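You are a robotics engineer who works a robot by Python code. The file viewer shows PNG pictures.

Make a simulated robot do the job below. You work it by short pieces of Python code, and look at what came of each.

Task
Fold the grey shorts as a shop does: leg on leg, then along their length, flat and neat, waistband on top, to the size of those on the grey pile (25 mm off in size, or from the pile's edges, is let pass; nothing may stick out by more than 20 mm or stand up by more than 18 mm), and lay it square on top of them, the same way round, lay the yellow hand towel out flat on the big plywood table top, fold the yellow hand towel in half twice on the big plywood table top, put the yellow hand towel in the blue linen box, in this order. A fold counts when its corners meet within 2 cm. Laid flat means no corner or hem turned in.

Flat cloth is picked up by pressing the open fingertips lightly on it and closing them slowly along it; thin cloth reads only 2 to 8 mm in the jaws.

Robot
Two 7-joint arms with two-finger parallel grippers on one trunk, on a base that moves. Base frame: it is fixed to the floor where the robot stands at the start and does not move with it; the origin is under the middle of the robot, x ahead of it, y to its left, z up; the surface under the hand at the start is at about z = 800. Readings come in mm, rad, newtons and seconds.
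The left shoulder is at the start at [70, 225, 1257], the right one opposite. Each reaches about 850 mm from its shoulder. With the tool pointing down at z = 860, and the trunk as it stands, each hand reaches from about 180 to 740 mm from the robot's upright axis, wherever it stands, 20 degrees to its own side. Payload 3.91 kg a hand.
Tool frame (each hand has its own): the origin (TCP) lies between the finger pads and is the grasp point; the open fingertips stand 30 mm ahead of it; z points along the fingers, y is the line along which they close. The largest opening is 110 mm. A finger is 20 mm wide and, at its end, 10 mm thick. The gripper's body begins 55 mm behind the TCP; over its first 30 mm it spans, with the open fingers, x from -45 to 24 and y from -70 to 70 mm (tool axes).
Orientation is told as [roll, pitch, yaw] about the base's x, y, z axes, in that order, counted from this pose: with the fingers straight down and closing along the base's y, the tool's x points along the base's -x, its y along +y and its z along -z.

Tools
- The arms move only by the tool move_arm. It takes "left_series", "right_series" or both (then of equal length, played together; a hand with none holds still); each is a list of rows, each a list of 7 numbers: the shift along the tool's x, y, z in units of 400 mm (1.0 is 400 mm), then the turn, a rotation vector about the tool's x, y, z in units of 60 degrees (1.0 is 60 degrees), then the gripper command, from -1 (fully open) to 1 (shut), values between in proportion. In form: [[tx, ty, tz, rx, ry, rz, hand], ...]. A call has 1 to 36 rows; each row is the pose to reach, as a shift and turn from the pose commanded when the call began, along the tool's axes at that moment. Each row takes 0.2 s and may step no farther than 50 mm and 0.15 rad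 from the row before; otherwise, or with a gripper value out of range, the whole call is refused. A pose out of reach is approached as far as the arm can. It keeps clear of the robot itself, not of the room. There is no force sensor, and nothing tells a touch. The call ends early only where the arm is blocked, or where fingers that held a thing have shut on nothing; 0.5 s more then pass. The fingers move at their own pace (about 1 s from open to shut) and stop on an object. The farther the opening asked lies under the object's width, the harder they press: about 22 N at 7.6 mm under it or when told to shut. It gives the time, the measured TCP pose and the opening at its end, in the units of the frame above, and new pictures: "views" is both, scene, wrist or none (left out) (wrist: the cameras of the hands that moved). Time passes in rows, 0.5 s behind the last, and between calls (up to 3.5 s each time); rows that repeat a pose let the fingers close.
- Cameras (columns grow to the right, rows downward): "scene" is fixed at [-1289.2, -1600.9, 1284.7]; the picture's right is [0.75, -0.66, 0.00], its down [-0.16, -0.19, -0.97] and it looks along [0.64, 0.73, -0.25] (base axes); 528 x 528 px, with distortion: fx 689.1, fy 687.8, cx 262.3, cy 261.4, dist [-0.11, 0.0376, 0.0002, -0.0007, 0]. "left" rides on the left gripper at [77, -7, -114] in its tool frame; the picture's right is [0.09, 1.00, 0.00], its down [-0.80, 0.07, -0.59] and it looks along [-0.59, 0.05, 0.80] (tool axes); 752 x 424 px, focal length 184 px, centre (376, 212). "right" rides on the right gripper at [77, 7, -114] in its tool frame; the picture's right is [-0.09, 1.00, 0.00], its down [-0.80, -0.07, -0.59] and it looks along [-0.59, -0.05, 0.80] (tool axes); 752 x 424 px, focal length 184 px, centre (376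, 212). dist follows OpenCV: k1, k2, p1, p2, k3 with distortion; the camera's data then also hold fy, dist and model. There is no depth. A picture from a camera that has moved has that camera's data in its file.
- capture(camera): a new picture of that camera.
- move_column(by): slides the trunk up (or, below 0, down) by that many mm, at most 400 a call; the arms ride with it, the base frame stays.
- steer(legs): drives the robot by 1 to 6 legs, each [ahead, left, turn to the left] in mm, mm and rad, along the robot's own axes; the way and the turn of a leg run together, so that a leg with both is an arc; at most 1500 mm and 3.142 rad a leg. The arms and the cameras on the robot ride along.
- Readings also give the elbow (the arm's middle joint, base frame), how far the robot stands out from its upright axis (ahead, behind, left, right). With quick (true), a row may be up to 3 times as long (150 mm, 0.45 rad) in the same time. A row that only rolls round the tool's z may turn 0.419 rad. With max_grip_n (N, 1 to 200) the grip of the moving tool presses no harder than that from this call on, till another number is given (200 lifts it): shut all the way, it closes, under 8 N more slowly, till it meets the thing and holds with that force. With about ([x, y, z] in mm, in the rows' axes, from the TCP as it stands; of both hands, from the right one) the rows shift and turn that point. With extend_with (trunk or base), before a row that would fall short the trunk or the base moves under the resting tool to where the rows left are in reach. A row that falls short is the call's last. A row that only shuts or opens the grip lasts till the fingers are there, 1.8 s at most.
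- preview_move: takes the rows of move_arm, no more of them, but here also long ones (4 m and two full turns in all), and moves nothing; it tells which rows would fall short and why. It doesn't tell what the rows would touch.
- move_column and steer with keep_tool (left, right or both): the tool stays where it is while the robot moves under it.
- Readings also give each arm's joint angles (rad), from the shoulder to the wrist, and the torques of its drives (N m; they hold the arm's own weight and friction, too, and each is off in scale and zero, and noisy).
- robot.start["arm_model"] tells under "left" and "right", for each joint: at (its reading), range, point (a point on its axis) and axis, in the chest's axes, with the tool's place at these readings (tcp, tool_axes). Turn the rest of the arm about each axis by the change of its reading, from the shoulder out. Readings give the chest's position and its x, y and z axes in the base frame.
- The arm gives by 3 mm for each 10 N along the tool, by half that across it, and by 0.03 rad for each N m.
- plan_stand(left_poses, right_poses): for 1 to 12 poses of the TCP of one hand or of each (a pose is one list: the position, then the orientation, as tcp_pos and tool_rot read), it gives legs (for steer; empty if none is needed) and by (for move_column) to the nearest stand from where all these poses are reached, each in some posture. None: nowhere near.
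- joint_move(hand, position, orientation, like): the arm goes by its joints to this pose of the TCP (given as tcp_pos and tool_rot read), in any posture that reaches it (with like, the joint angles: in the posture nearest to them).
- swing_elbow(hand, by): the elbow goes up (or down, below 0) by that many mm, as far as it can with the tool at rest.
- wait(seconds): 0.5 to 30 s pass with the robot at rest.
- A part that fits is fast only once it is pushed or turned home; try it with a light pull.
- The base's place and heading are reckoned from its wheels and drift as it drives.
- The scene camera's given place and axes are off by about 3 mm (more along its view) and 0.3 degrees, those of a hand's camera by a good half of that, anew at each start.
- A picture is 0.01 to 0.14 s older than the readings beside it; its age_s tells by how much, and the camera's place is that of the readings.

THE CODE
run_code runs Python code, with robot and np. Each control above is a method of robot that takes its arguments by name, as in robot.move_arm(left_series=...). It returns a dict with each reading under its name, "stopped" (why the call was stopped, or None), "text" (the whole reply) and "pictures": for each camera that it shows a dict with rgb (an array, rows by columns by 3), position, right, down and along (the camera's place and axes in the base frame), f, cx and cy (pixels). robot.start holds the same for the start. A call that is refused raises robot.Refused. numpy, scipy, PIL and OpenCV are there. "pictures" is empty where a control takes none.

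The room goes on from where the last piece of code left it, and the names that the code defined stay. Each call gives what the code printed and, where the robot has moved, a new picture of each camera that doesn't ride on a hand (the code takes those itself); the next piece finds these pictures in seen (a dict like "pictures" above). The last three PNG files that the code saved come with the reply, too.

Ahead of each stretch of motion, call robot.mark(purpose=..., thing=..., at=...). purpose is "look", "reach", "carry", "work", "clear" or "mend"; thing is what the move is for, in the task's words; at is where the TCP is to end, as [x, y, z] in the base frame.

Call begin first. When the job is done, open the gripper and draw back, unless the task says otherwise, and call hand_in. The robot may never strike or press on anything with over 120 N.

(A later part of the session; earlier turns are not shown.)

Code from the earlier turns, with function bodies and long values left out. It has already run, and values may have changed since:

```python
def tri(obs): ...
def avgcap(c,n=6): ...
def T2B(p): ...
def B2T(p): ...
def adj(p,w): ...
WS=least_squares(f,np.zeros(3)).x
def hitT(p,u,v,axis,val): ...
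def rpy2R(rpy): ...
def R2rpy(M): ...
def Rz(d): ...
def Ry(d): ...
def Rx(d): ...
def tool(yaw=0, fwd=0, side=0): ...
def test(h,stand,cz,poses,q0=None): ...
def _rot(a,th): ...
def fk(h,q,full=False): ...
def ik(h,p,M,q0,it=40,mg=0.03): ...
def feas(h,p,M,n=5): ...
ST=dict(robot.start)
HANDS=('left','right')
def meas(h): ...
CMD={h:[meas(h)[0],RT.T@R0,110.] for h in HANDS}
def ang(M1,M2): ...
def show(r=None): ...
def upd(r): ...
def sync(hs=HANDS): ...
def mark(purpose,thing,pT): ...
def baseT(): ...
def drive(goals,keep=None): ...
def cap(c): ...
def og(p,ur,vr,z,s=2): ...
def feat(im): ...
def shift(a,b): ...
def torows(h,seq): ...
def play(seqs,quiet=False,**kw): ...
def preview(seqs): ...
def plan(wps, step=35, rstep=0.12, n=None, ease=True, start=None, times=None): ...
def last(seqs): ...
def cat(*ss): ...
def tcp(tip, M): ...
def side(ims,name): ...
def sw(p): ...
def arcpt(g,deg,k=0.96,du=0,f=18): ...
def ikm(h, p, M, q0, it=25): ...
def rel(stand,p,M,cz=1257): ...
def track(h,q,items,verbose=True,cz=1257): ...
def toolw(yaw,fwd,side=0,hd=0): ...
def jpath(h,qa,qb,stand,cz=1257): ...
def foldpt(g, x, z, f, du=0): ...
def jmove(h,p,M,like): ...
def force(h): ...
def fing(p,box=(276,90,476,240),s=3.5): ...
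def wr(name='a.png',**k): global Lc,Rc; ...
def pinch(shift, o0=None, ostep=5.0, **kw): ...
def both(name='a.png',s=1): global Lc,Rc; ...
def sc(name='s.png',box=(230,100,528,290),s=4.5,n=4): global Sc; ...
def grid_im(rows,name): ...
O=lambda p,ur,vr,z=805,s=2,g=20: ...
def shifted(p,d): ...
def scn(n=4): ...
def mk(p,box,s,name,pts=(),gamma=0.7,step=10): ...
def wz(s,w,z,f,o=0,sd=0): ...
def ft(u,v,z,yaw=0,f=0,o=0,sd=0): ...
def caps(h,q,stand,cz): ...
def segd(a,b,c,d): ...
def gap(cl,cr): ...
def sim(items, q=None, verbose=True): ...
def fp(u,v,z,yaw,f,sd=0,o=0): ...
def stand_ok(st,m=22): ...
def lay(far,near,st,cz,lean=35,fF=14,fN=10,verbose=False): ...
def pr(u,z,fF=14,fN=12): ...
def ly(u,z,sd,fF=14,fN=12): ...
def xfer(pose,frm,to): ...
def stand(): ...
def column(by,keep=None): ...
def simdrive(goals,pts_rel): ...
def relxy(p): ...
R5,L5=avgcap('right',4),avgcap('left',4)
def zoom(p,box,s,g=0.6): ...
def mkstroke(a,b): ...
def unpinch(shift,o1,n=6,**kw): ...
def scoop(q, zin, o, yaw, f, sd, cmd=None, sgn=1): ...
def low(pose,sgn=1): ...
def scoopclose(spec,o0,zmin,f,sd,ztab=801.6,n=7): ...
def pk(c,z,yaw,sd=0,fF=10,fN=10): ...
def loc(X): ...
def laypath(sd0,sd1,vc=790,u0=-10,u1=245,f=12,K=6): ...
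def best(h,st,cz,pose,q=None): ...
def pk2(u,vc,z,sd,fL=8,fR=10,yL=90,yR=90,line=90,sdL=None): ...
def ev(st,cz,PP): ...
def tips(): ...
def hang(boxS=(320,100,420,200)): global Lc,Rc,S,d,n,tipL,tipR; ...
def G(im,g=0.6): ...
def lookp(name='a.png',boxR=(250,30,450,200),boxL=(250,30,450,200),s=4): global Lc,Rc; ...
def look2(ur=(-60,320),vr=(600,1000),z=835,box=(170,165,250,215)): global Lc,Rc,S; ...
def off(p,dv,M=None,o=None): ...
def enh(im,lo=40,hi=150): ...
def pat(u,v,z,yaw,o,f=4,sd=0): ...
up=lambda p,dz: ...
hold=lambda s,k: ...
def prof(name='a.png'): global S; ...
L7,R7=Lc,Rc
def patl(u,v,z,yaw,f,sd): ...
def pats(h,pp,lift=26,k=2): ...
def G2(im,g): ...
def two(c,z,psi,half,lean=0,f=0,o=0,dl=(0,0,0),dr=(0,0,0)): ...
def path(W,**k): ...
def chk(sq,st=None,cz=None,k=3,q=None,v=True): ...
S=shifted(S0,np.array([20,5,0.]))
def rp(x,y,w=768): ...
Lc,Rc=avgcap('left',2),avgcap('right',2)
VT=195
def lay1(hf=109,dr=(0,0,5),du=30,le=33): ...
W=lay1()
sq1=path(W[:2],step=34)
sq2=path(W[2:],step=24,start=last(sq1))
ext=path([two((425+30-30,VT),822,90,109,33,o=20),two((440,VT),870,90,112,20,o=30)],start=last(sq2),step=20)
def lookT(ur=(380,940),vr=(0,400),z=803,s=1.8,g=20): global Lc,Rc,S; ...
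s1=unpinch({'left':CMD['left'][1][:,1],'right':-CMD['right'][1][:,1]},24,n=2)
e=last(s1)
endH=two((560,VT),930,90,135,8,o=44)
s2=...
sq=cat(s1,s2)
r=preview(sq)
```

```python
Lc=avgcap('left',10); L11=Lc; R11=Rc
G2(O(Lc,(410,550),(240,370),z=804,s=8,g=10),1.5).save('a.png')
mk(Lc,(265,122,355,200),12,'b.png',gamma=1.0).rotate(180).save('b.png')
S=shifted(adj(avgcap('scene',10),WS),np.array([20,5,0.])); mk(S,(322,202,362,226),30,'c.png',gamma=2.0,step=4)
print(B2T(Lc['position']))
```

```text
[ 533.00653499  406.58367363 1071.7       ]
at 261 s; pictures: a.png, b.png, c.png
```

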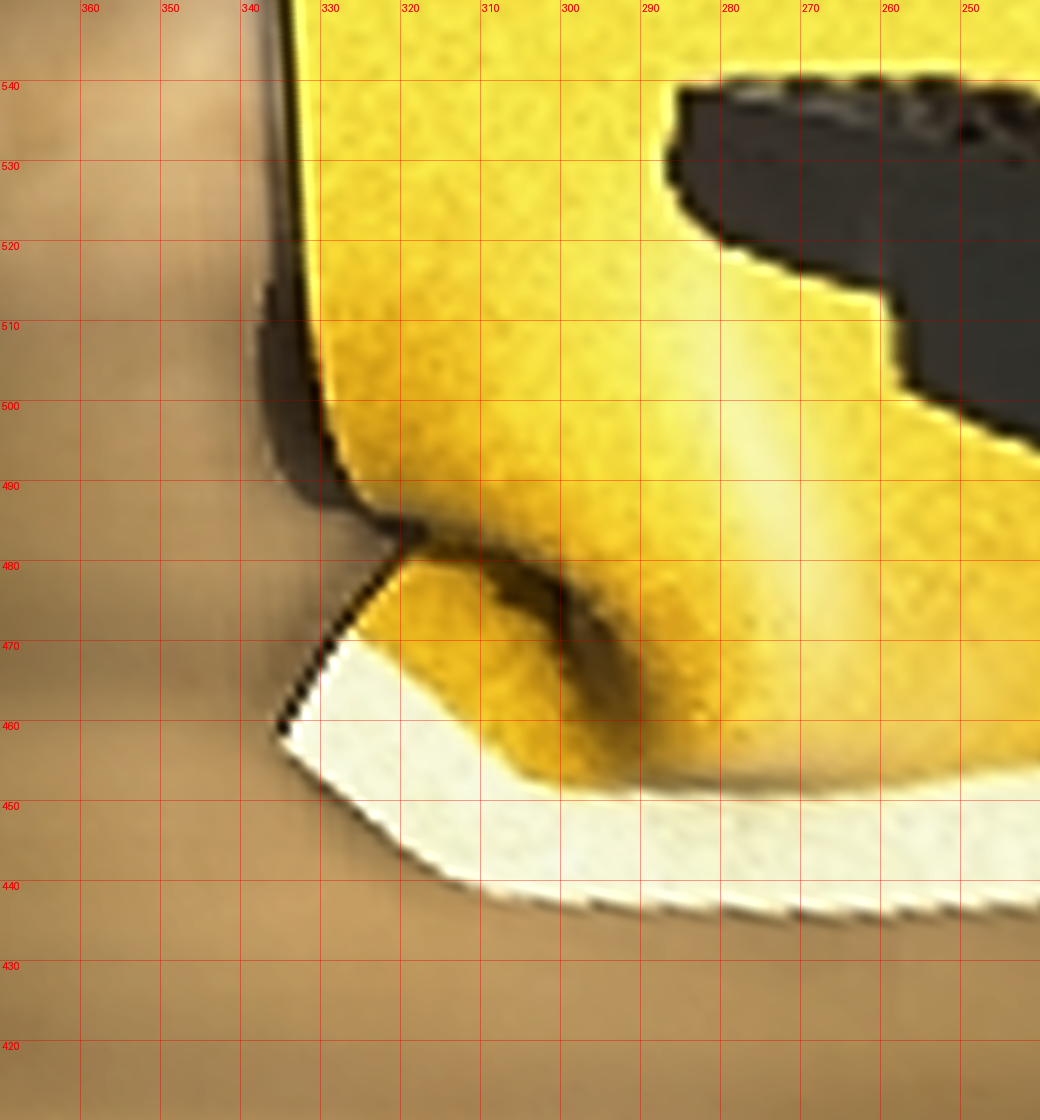

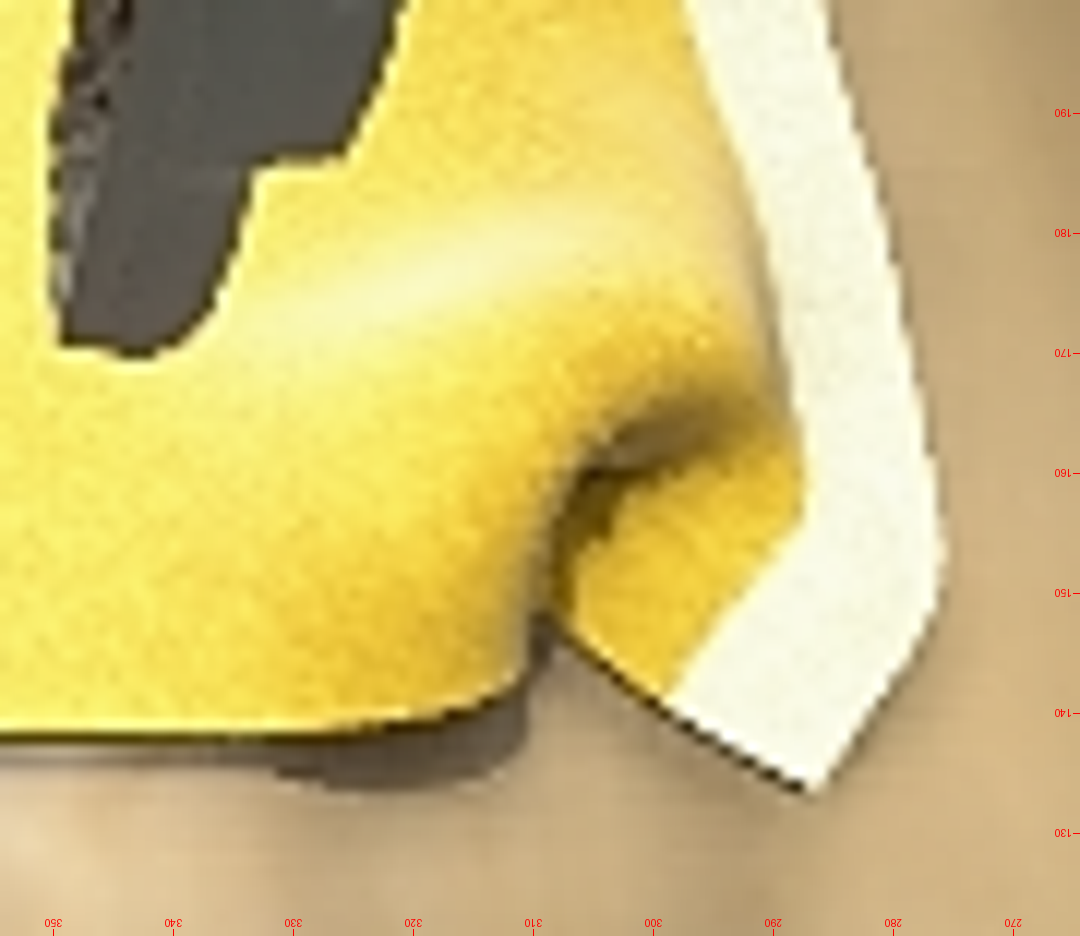

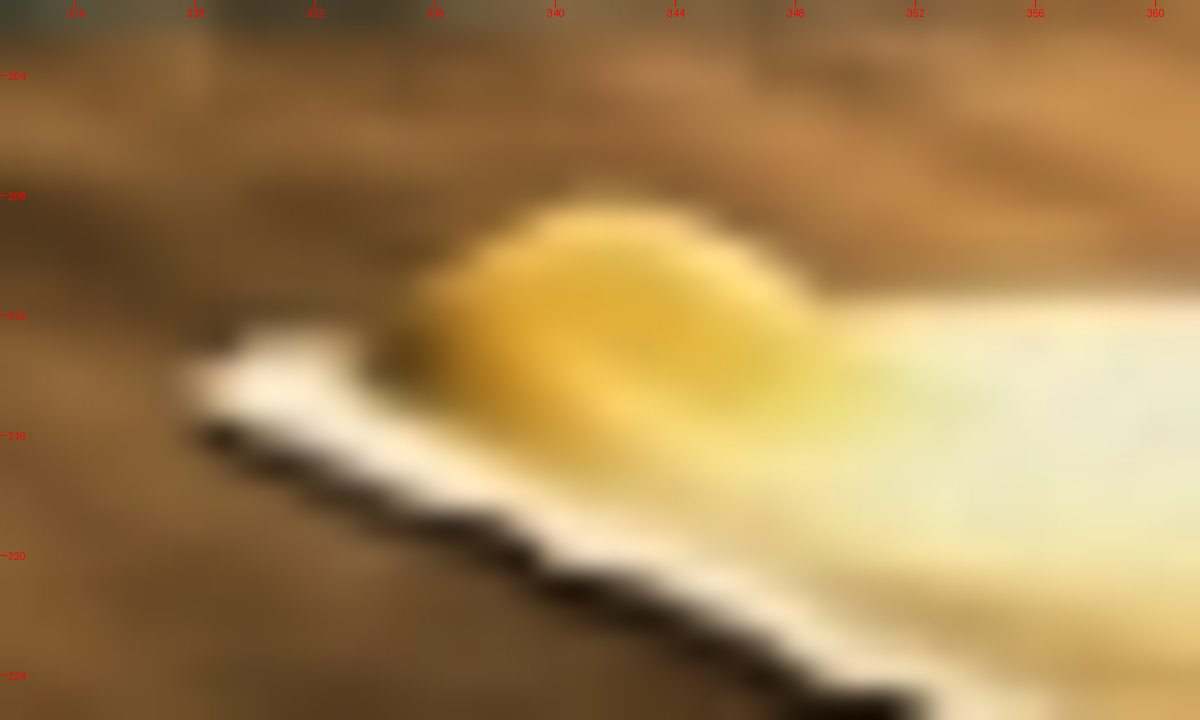

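```python
U=ft(490,319,801.5,270,0,58)
s=plan({'left':[up(U,45),up(U,10),U]},step=26,times=[4,1.6,1.3]); r=preview(s)
mark('mend','yellow hand towel',U[0]); play(s)
Lc=avgcap('left',3); a=mk(Lc,(276,110,476,230),3.8,'t.png',gamma=1.2).rotate(180)
play(unpinch({'left':[-1,0,0]},104,n=8))
Lc=avgcap('left',3); b=mk(Lc,(276,110,476,230),3.8,'t.png',gamma=1.2).rotate(180); side([a,b],'b.png')
G2(O(Lc,(390,560),(240,370),z=804,s=6,g=10),1.5).save('a.png')
```

```text
preview: every row is in reach
t 263.3 stopped: None | base T [160.9 195.5] 0.1 chest z 1332.9
  left [487.5 319.  833.8] err [-2.5  0.   2.3] [-0.1  0.3 -0.2] open 57.4 q [ 1.2   0.61 -1.99  1.85 -1.03 -0.45  1.17] elb [ 465.  575. 1233.]
  right [555.   60.1 959.3] err [-0.8  0.1 -0.4] [-0.1 -0.  -0.2] open 43.8 q [ 1.48  0.7  -1.87  2.05 -1.25 -0.36  1.32] elb [ 473. -210. 1306.]
t 265.6 stopped: None | base T [160.9 195.4] 0.1 chest z 1332.3
  left [465.9 318.2 833.6] err [-0.8 -0.8  2.1] [-0.1 -0.1 -0.2] open 104.2 q [ 1.2   0.62 -2.02  1.91 -1.02 -0.5   1.22] elb [ 463.  578. 1231.]
  right [555.5  60.1 959. ] err [-0.4  0.1 -0.7] [-0.1 -0.  -0.2] open 43.8 q [ 1.48  0.7  -1.87  2.05 -1.25 -0.36  1.32] elb [ 473. -210. 1306.]
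at 266 s; pictures: scene, t.png, b.png, a.png
```

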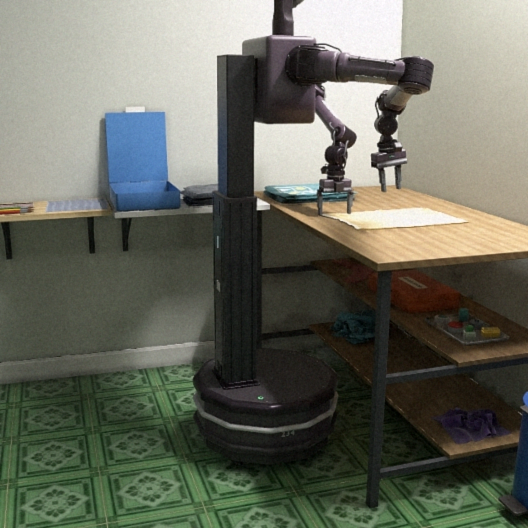

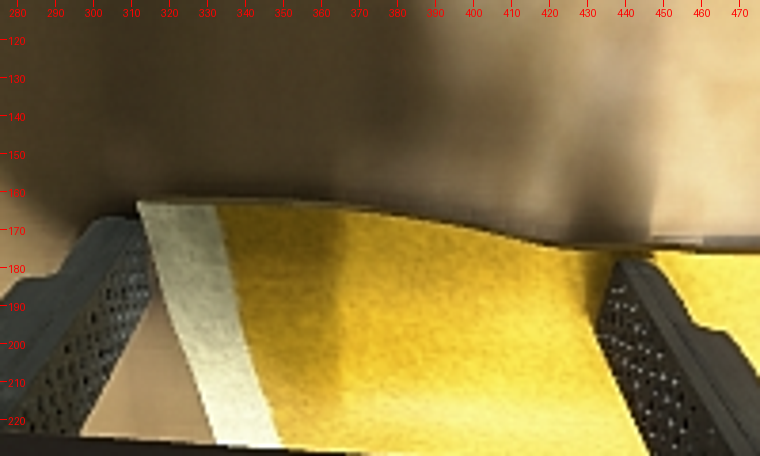

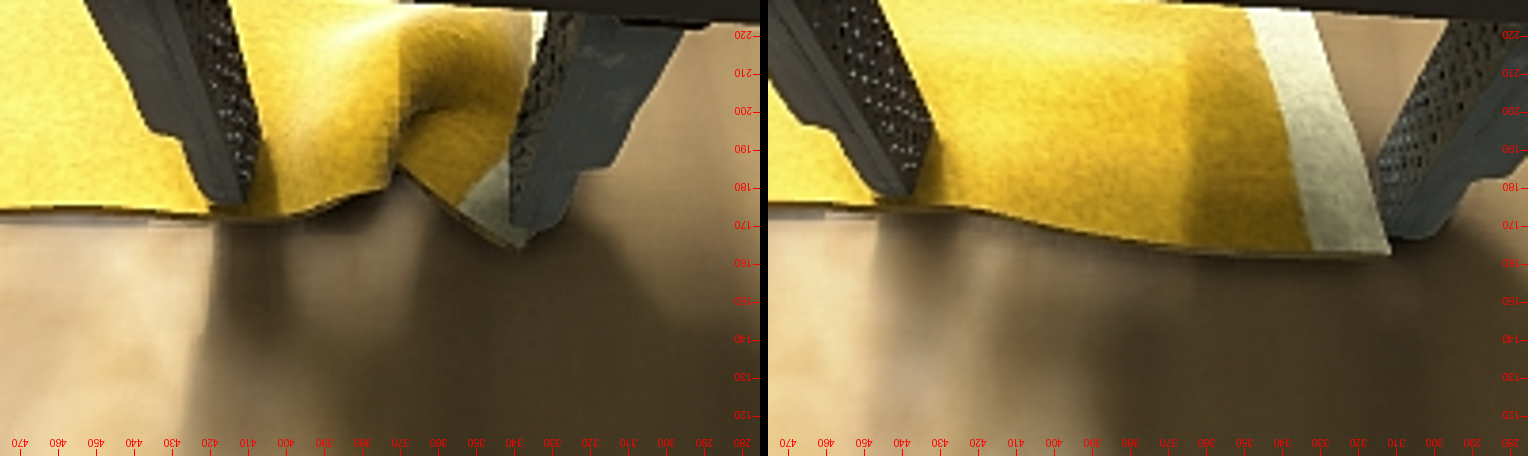

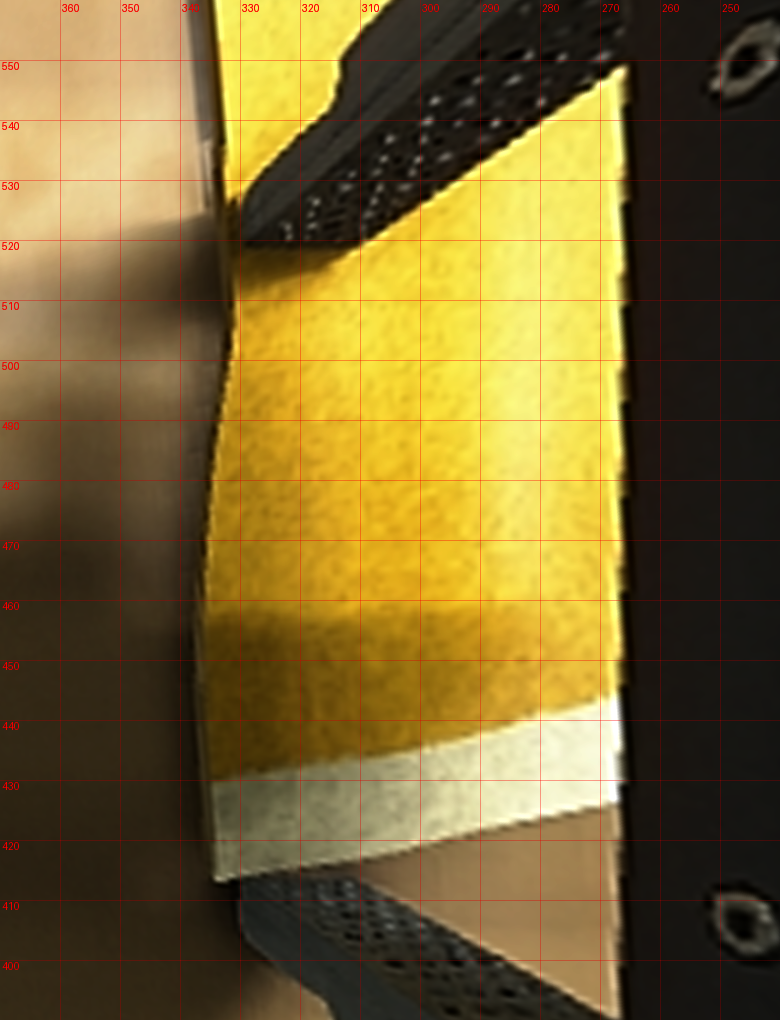

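```python
H=two((640,192),960,90,128,0,o=48)
s=plan({'left':[up(tuple(CMD['left']),25),off(tuple(CMD['left']),[40,0,90],None,70),H['left']],'right':[off(tuple(CMD['right']),[8,0,3]),off(tuple(CMD['right']),[35,2,16]),H['right']]},step=32); r=preview(s)
mark('reach','yellow hand towel',two((640,192),803,90,128)['right'][0]); play(s); lookT()
```

```text
preview: every row is in reach
t 268.0 stopped: None | base T [160.9 195.4] 0.1 chest z 1329.3
  left [638.6 319.3 989.9] err [-1.4 -0.7 -0.1] [ 0.   0.5 -0.2] open 47.8 q [ 1.68  0.52 -1.96  1.68 -1.23  0.06  1.14] elb [ 497.  552. 1352.]
  right [640.2  63.5 989.4] err [ 0.2 -0.5 -0.6] [ 0.1 -0.1 -0.2] open 46.8 q [ 1.64  0.56 -1.91  1.69 -1.26  0.02  1.14] elb [ 497. -173. 1341.]
at 268 s; pictures: scene, a.png, c.png
```

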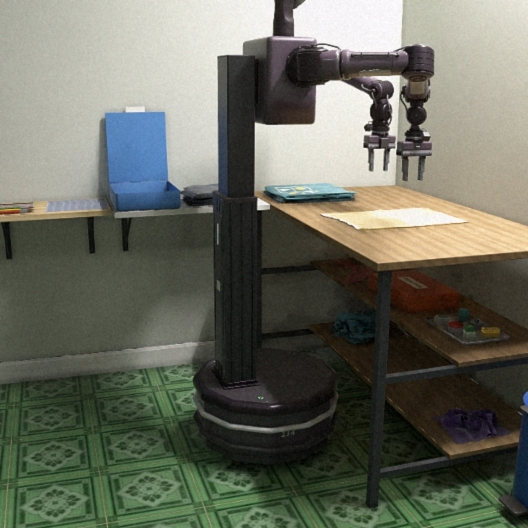

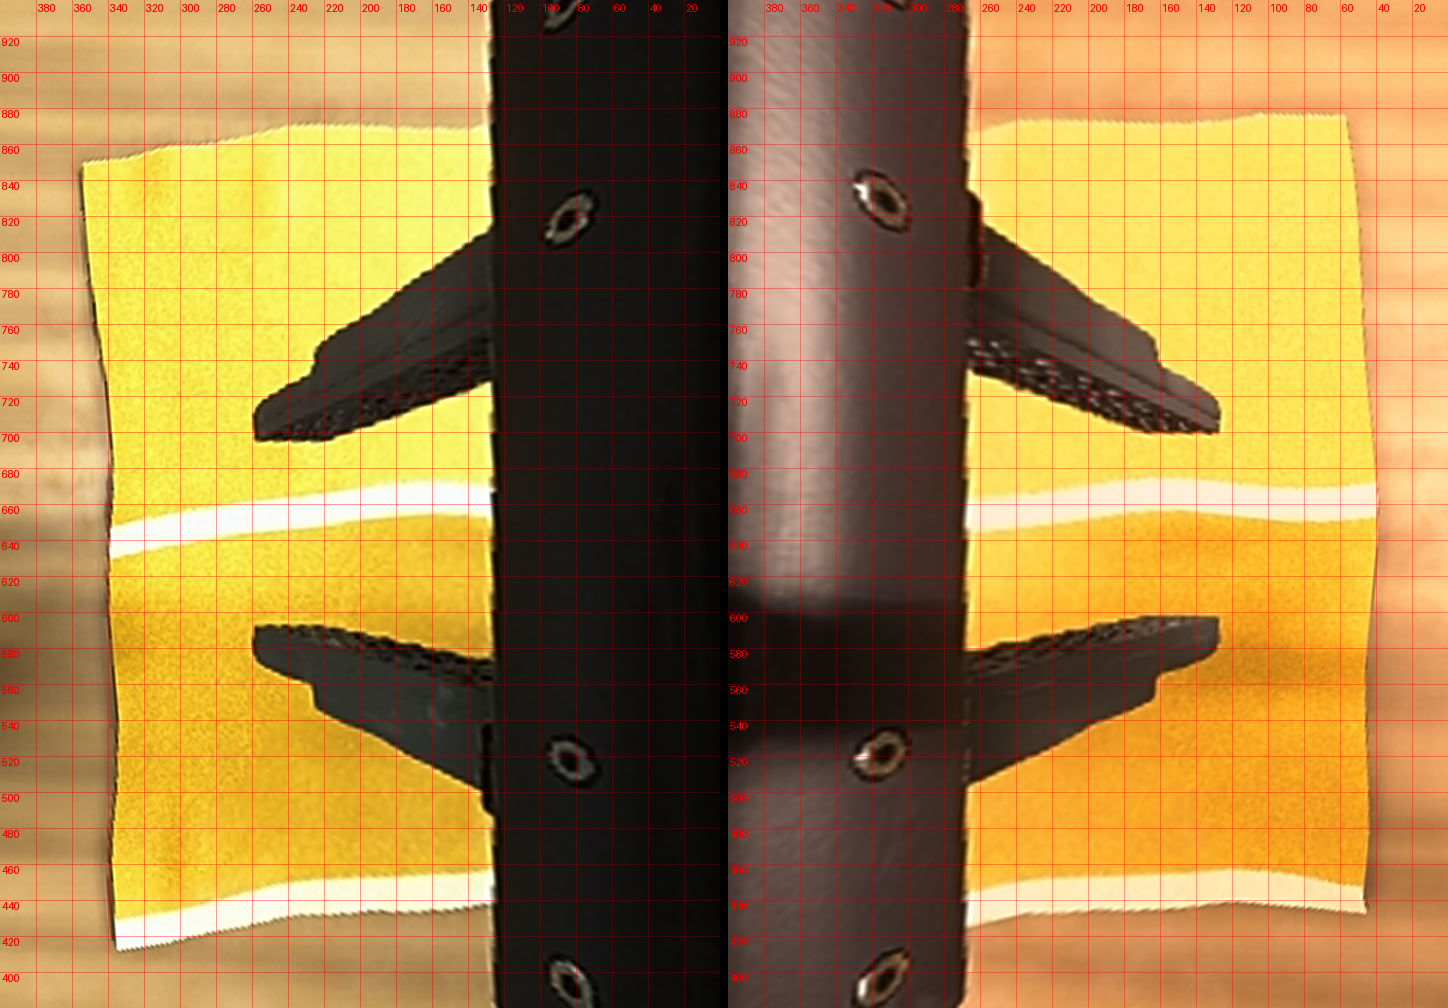

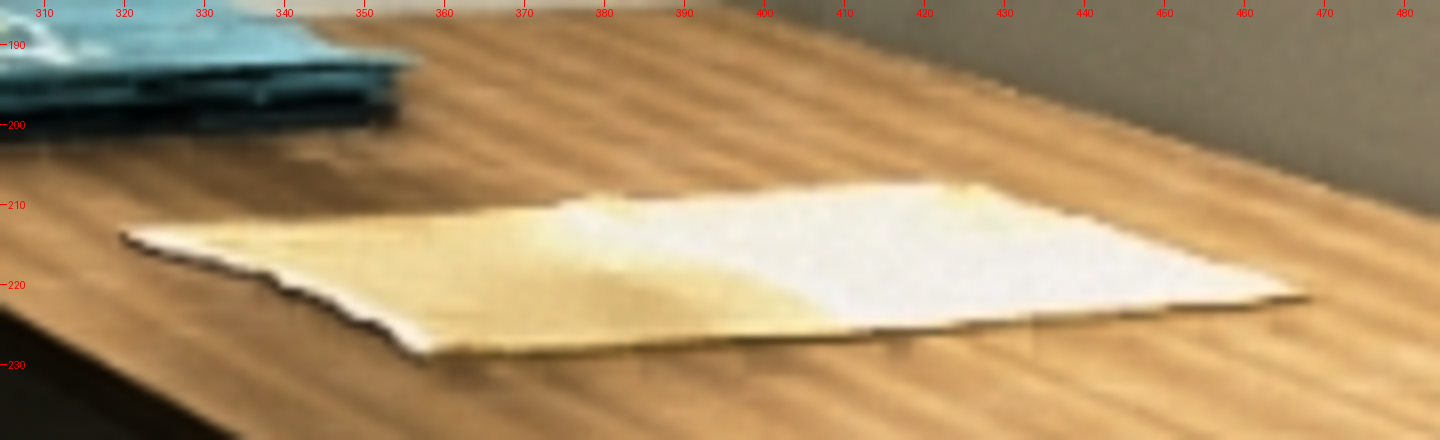

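```python
L12,R12=Lc,Rc
def inl(c,z,psi,half,sd=0,fL=6,fR=6,o=0,dyL=0):
    dd=np.array([np.cos(np.radians(psi)),np.sin(np.radians(psi))]); c=np.array(c,float)
    return {'left':fp(*(c+half*dd),z,psi+dyL,fL,sd,o),'right':fp(*(c-half*dd),z,psi,fR,sd,o)}
dirv=lambda a: np.array([np.cos(np.radians(a)),np.sin(np.radians(a))])
st=stand(); res=[]
for psi in (15,25,35):
  for cu in (620,680):
    for cv in (200,260,320):
      for sg in (1,-1):
        c=np.array([cu,cv]); t=dirv(psi+90*sg)
        PP=[inl(c,804,psi,92),inl(c+45*t,945,psi,92,15*sg),inl(c-40*t,880,psi,92,25*sg),inl(c-115*t,815,psi,92,38*sg)]
        res.append((*ev(st,1330,PP),psi,cu,cv,sg))
res.sort(key=lambda x:-x[0]); print(*res[:12],sep='\n')
```

```text
(np.float64(0.02), array([0.11, 0.27, 0.48, 0.79]), array([0.43, 0.29, 0.12, 0.19]), 25, 680, 200, -1)
(np.float64(-0.02), array([0.33, 0.21, 0.46, 0.82]), array([0.43, 0.32, 0.08, 0.15]), 35, 680, 260, -1)
(np.float64(-0.07), array([0.21, 0.11, 0.45, 0.81]), array([0.42, 0.29, 0.03, 0.16]), 35, 620, 260, -1)
(np.float64(-0.08), array([0.  , 0.34, 0.52, 0.77]), array([0.39, 0.14, 0.05, 0.02]), 15, 680, 200, -1)
(np.float64(-0.17), array([0.36, 0.29, 0.51, 0.79]), array([ 0.4 ,  0.27,  0.  , -0.07]), 25, 680, 260, -1)
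(np.float64(-0.18), array([0.28, 0.21, 0.51, 0.85]), array([ 0.38,  0.12, -0.08,  0.02]), 25, 620, 260, -1)
(np.float64(-0.28), array([0.31, 0.26, 0.5 , 0.83]), array([ 0.37,  0.26, -0.12, -0.18]), 35, 680, 320, -1)
(np.float64(-0.32), array([0.26, 0.15, 0.5 , 0.81]), array([ 0.38,  0.25, -0.22, -0.1 ]), 35, 620, 320, -1)
(np.float64(-0.4), array([0.34, 0.3 , 0.55, 0.79]), array([ 0.31, -0.04, -0.25, -0.3 ]), 15, 620, 260, -1)
(np.float64(-0.42), array([0.19, 0.19, 0.42, 0.83]), array([ 0.47,  0.33,  0.19, -0.32]), 35, 680, 200, -1)
(np.float64(-0.54), array([0.32, 0.37, 0.56, 0.77]), array([ 0.35,  0.12, -0.22, -0.44]), 15, 680, 260, -1)
(np.float64(-0.55), array([0.33, 0.25, 0.56, 0.86]), array([ 0.33,  0.12, -0.42, -0.45]), 25, 620, 320, -1)
at 268 s; pictures: none, as the robot has not moved
```

```python
side([G(O(R5,(-320,0),(590,980),z=875,s=2),.8),G(O(R7,(-320,0),(590,980),z=875,s=2),.8)],'a.png')
side([G(O(R5,(-320,0),(590,980),z=808,s=2),.8),G(O(L5,(-320,0),(590,980),z=875,s=2),.8)],'b.png')
```

```text
at 268 s; pictures: a.png, b.png
```

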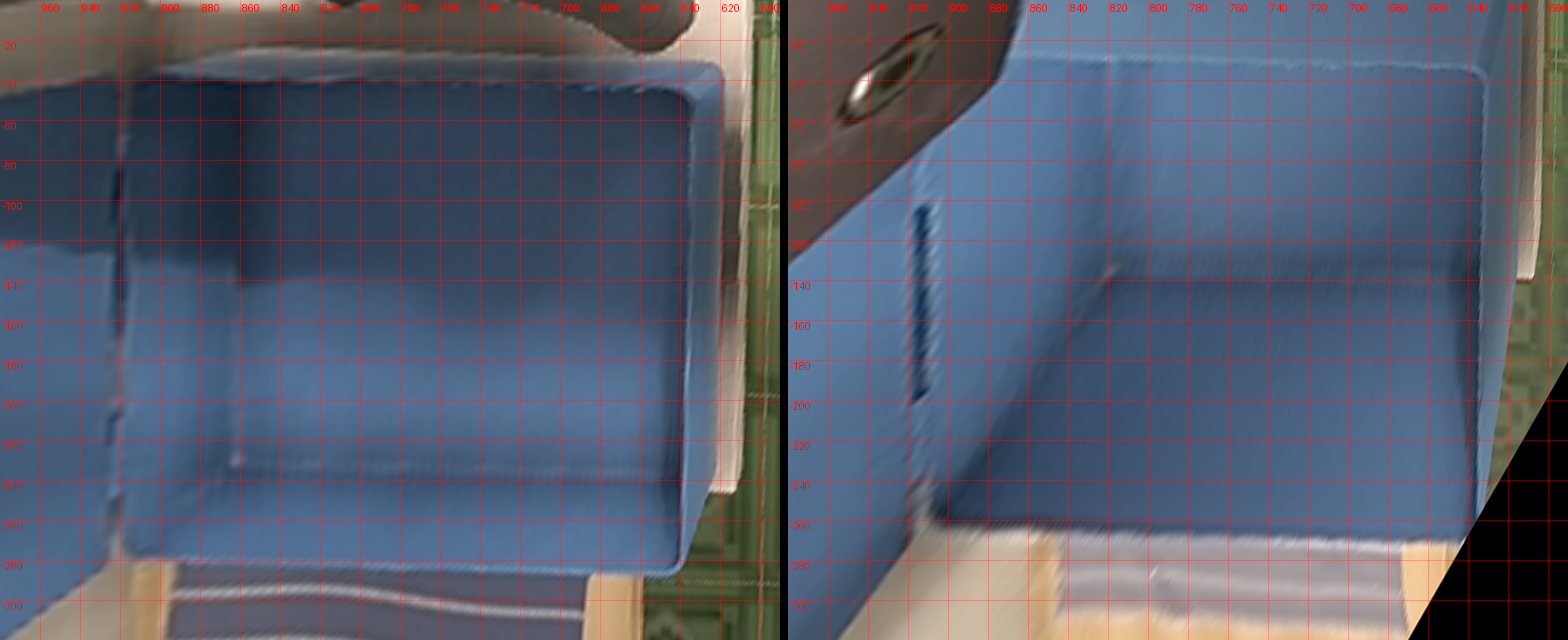

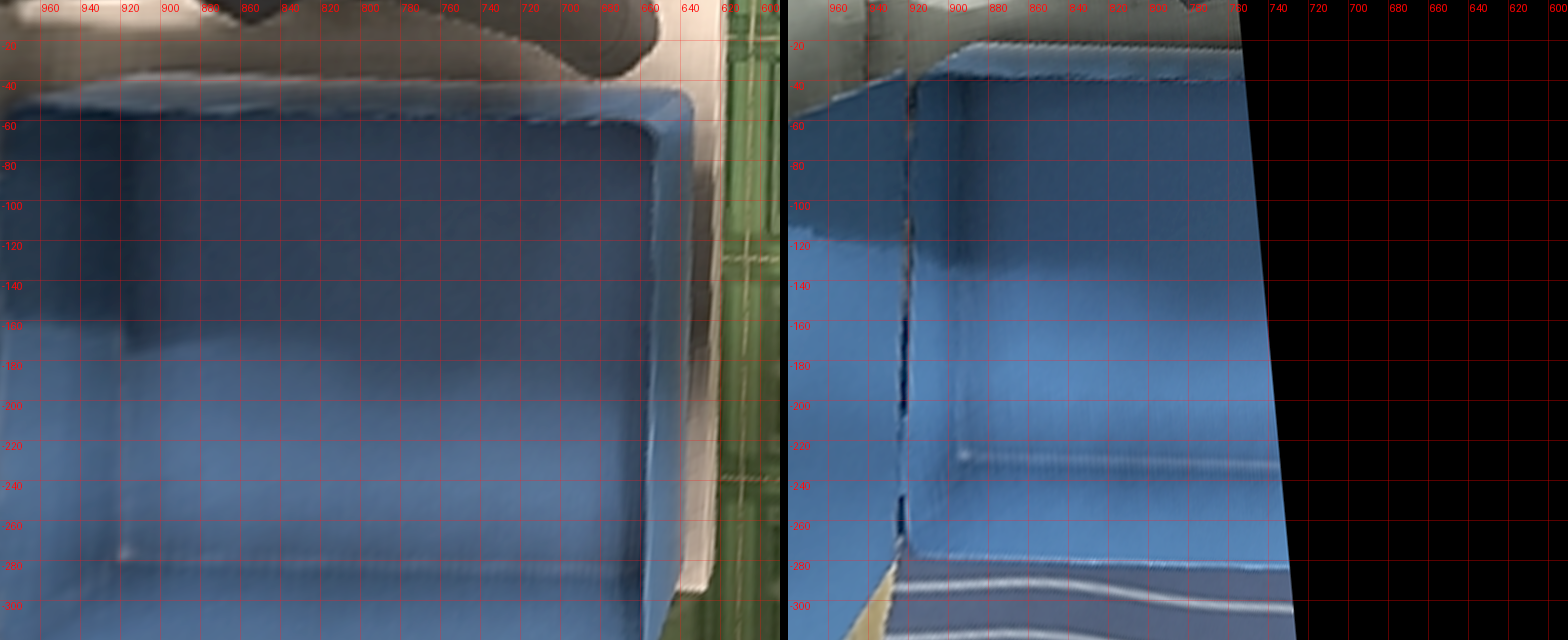

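```python
q0={h:np.array(ST[h+'_joint angles']) for h in HANDS}
for psi in (105,120,135,75,60,45):
  for c in ((640,195),(680,195)):
    c=np.array(c,float); t=dirv(psi-90); fe=c-110*t
    P1=[two((647,190),1020,94,124,10),two(fe+255*t,1010,psi,124,25),two(fe+120*t,900,psi,124,32),two(fe+22*t,815,psi,124,42)]
    p2=psi-90 if psi>90 else psi+90
    P2=[two(c,900,p2,90),two(c,805,p2,90),two(c,950,p2,90)]
    a=sim([(st,1330,p) for p in P1],q0,False); b=sim([(st,1330,p) for p in [two(c,930,(psi+p2)/2,110)]+P2],a[3],False)
    print(psi,c,a[:2],b[:2],{h:b[3][h].round(1).tolist() for h in HANDS})
```

```text
105 [640. 195.] (np.float64(0.15), 139) (np.float64(0.18), 13) {'left': [1.7, -0.0, -2.1, 1.0, -1.1, 0.4, -0.2], 'right': [1.6, 0.3, -1.9, 1.8, -1.2, -0.0, 2.8]}
105 [680. 195.] (np.float64(0.37), 146) (np.float64(-0.21), -4) {'left': [1.6, -0.2, -2.2, 0.7, -1.1, 0.5, -0.4], 'right': [1.7, 0.2, -2.0, 1.7, -1.2, 0.1, 2.7]}
120 [640. 195.] (np.float64(0.0), 118) (np.float64(0.21), 50) {'left': [1.7, 0.1, -2.1, 1.1, -1.1, 0.3, 0.0], 'right': [1.7, 0.3, -2.1, 1.8, -1.1, 0.1, 2.6]}
120 [680. 195.] (np.float64(0.06), 119) (np.float64(-0.03), 9) {'left': [1.6, -0.0, -2.2, 0.8, -1.2, 0.4, -0.1], 'right': [1.8, 0.3, -2.1, 1.7, -1.1, 0.1, 2.5]}
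135 [640. 195.] (np.float64(-0.28), 130) (np.float64(0.2), 63) {'left': [1.7, 0.2, -2.1, 1.2, -1.1, 0.3, 0.3], 'right': [1.8, 0.3, -2.1, 1.8, -1.1, 0.1, 2.2]}
135 [680. 195.] (np.float64(-0.14), 113) (np.float64(0.18), 45) {'left': [1.7, 0.1, -2.2, 1.0, -1.1, 0.4, 0.2], 'right': [1.8, 0.3, -2.1, 1.7, -1.1, 0.1, 2.1]}
75 [640. 195.] (np.float64(0.07), 107) (np.float64(0.17), 11) {'left': [1.7, 0.3, -2.0, 1.8, -1.2, 0.0, 2.8], 'right': [1.7, -0.0, -2.2, 1.0, -1.1, 0.4, -0.2]}
75 [680. 195.] (np.float64(0.36), 146) (np.float64(-0.22), -3) {'left': [1.7, 0.2, -2.0, 1.7, -1.2, 0.1, 2.7], 'right': [1.6, -0.2, -2.2, 0.6, -1.2, 0.5, -0.4]}
60 [640. 195.] (np.float64(0.0), 119) (np.float64(0.2), 50) {'left': [1.8, 0.3, -2.1, 1.8, -1.1, 0.1, 2.6], 'right': [1.7, 0.1, -2.1, 1.1, -1.1, 0.4, 0.1]}
60 [680. 195.] (np.float64(0.05), 119) (np.float64(-0.04), 8) {'left': [1.8, 0.3, -2.1, 1.7, -1.1, 0.1, 2.5], 'right': [1.6, -0.0, -2.1, 0.8, -1.2, 0.4, -0.2]}
45 [640. 195.] (np.float64(-0.31), 128) (np.float64(0.2), 63) {'left': [1.8, 0.3, -2.1, 1.8, -1.1, 0.1, 2.2], 'right': [1.7, 0.2, -2.1, 1.2, -1.1, 0.3, 0.3]}
45 [680. 195.] (np.float64(-0.17), 113) (np.float64(0.18), 44) {'left': [1.8, 0.3, -2.1, 1.7, -1.1, 0.2, 2.1], 'right': [1.7, 0.1, -2.2, 1.0, -1.1, 0.4, 0.2]}
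at 268 s; pictures: none, as the robot has not moved
```

```python
sync()
P={'left':ft(638,314,801.3,273.9,0,62),'right':ft(655,66,801.3,93.9,0,62)}
s=plan({h:[up(P[h],45),up(P[h],10),P[h]] for h in HANDS},step=30,times=[4,1.5,1.3])
mark('reach','yellow hand towel',P['right'][0]); play(s)
def fingers(name='b.png',box=(286,110,466,235),s=4.2,g=1.2):
    global Lc,Rc
    Lc,Rc=avgcap('left',3),avgcap('right',3); side([mk(p,box,s,'t.png',gamma=g).rotate(180) for p in (Lc,Rc)],name)
fingers('a.png')
mark('work','yellow hand towel',[560,100,840])
pinch({'left':[0,0,0],'right':[0,0,0]},ostep=5.0)
fingers('b.png'); S=shifted(adj(avgcap('scene',4),WS),np.array([20,5,0.])); mk(S,(305,185,485,240),8,'c.png',gamma=1.6)
```

```text
t 270.2 stopped: None | base T [160.8 195.5] 0.1 chest z 1333.8
  left [638.8 314.1 833.8] err [0.8 0.1 2.5] [-0.2 -0.3 -0.2] open 61.9 q [ 1.36  0.37 -2.07  1.35 -0.96 -0.08  1.06] elb [ 506.  512. 1264.]
  right [654.8  66.3 833.7] err [-0.2  0.3  2.4] [-0.2  0.1 -0. ] open 61.8 q [ 1.34  0.37 -2.05  1.28 -0.98 -0.06  0.89] elb [ 509. -122. 1260.]
t 278.8 stopped: None | base T [160.9 195.4] 0.1 chest z 1333.6
  left [638.9 313.2 834. ] err [ 0.9 -0.8  2.7] [-0.3 -0.5  0.1] open 7.4 q [ 1.35  0.37 -2.07  1.35 -0.96 -0.09  1.07] elb [ 506.  512. 1263.]
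  right [654.8  66.6 833.8] err [-0.2  0.6  2.5] [-0.2 -0.  -0. ] open 8.0 q [ 1.34  0.37 -2.05  1.28 -0.98 -0.06  0.89] elb [ 509. -122. 1260.]
at 279 s; pictures: scene, t.png, b.png, c.png
```

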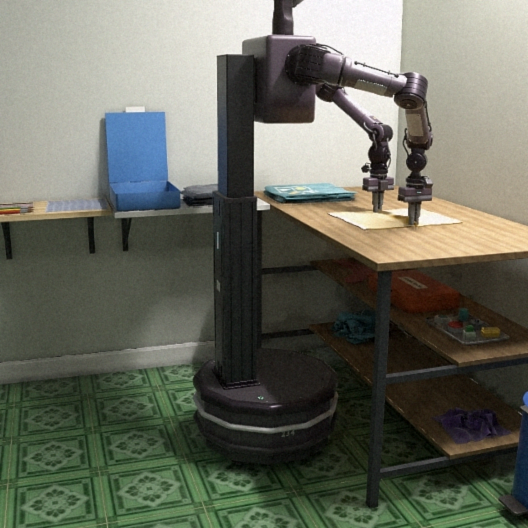

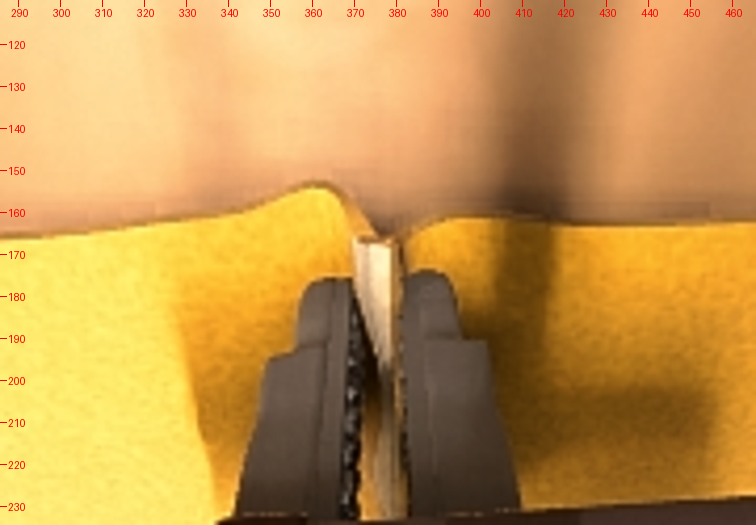

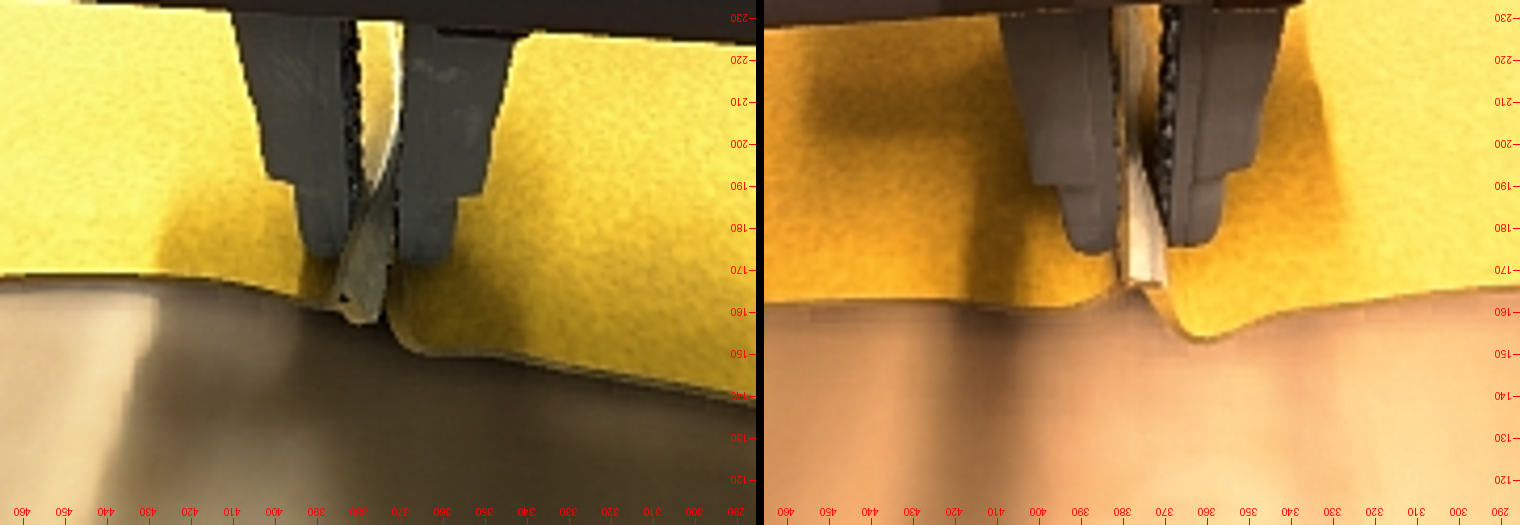

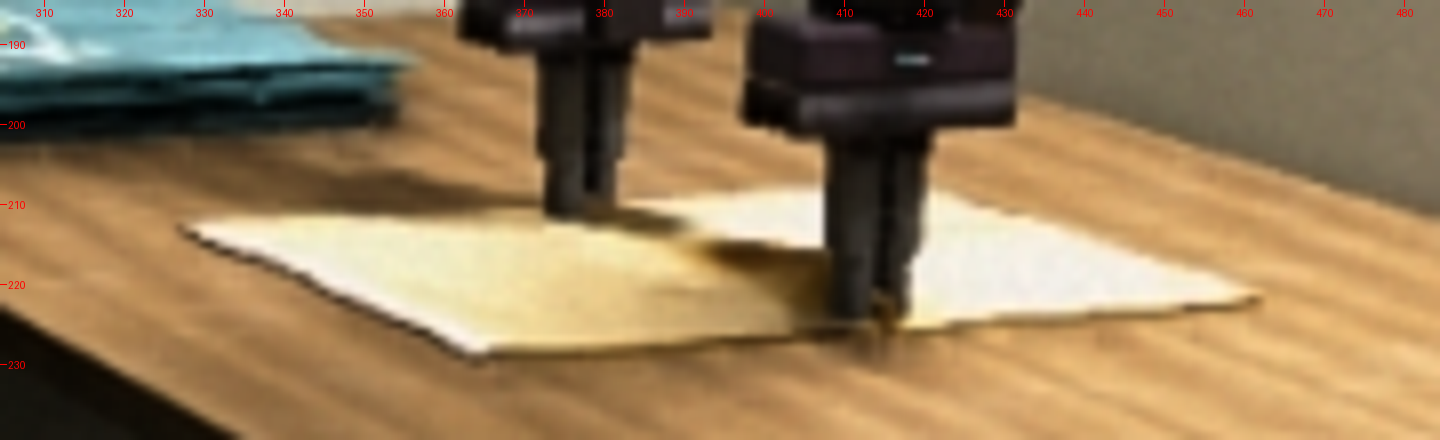

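```python
PSI=114; HF=124.3; cfin=np.array([645,215.]); t1=dirv(PSI-90); fe=cfin-110*t1
WL=[two((646.5,190),870,94,HF,0),two((665,200),965,99,HF,6),two((725,245),1022,108,HF,16),two(fe+262*t1,1020,PSI,HF,25)]
sq=path(WL,step=28)
WD=[two(fe+238*t1,1003,PSI,HF,26),two(fe+205*t1,991,PSI,HF,27),two(fe+165*t1,966,PSI,HF,29),two(fe+105*t1,903,PSI,HF,32),two(fe+52*t1,843,PSI,HF,36),two(fe+24*t1,813,PSI,HF,38)]
sq2=path(WD,step=18,start=last(sq))
r=preview(cat(sq,sq2)); print(chk(cat(sq,sq2),k=4)[:3])
```

```text
preview: every row is in reach
   l [ 1.3  0.4 -2.   1.3 -1.  -0.1  1. ] 0.43 r [ 1.3  0.4 -2.   1.3 -1.  -0.1  0.8] 0.43 gap 149 wall 405
   l [ 1.6  0.4 -2.1  1.6 -1.1 -0.   1.2] 0.4 r [ 1.6  0.4 -2.1  1.5 -1.1  0.   1. ] 0.4 gap 147 wall 390
   l [ 1.9  0.5 -2.1  1.8 -1.1 -0.   1.5] 0.35 r [ 1.8  0.4 -2.1  1.5 -1.   0.1  0.9] 0.42 gap 144 wall 366
   l [ 1.9  0.6 -2.2  1.8 -1.1 -0.1  1.5] 0.35 r [ 1.7  0.3 -2.   1.2 -1.   0.   0.6] 0.48 gap 147 wall 360
   l [ 1.9  0.5 -2.1  1.7 -1.1 -0.3  1.6] 0.34 r [ 1.6  0.3 -1.8  1.2 -0.9 -0.1  0.5] 0.52 gap 149 wall 361
   l [ 1.8  0.5 -2.2  1.9 -1.1 -0.4  1.8] 0.32 r [ 1.5  0.5 -1.8  1.5 -0.9 -0.2  0.5] 0.55 gap 149 wall 371
   l [ 1.8  0.4 -2.2  2.  -1.2 -0.5  2. ] 0.3 r [ 1.3  0.7 -1.7  1.7 -0.9 -0.5  0.4] 0.6 gap 146 wall 405
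   l [ 1.6  0.2 -2.3  1.9 -1.2 -0.7  2.2] 0.24 r [ 0.9  0.8 -1.4  1.8 -0.7 -0.7  0.1] 0.73 gap 132 wall 455
   l [ 1.4  0.  -2.4  1.8 -1.3 -0.8  2.4] 0.16 r [ 0.5  0.9 -1.2  1.8 -0.3 -0.7 -0.3] 0.69 gap 119 wall 503
   l [ 1.3 -0.1 -2.4  1.7 -1.4 -0.9  2.6] 0.1 r [ 0.4  0.9 -1.2  1.8 -0.1 -0.7 -0.5] 0.7 gap 111 wall 503
   l [ 1.3 -0.1 -2.4  1.7 -1.4 -0.9  2.6] 0.1 r [ 0.4  0.9 -1.2  1.8 -0.1 -0.7 -0.5] 0.7 gap 111 wall 503
(np.float64(0.1), 111, 360)
at 279 s; pictures: scene
```

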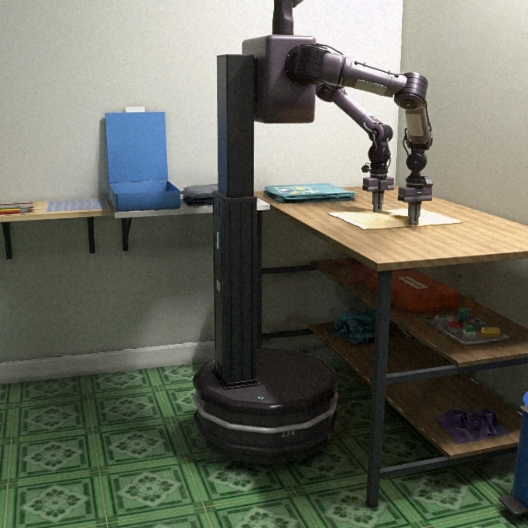

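```python
play(sq)
fingers('b.png',box=(226,40,526,240),s=2.5,g=0.9)
S=shifted(adj(avgcap('scene',4),WS),np.array([20,5,0.])); mk(S,(365,135,475,235),10,'c.png',gamma=1.0)
```

```text
t 282.4 stopped: None | base T [160.9 195.4] 0.1 chest z 1331.5
  left [ 721.3  385.4 1047.4] err [-0.5  0.1  0.2] [-0.  0.  0.] open 7.0 q [ 1.77  0.62 -1.95  1.73 -1.25 -0.32  1.5 ] elb [ 480.  579. 1374.]
  right [ 822.7  158.6 1046.6] err [-0.1  0.5 -0.6] [-0.3  0.2 -0.2] open 6.7 q [ 1.68  0.26 -1.92  1.19 -0.94 -0.02  0.57] elb [ 526.  -90. 1358.]
at 284 s; pictures: scene, t.png, b.png, c.png
```

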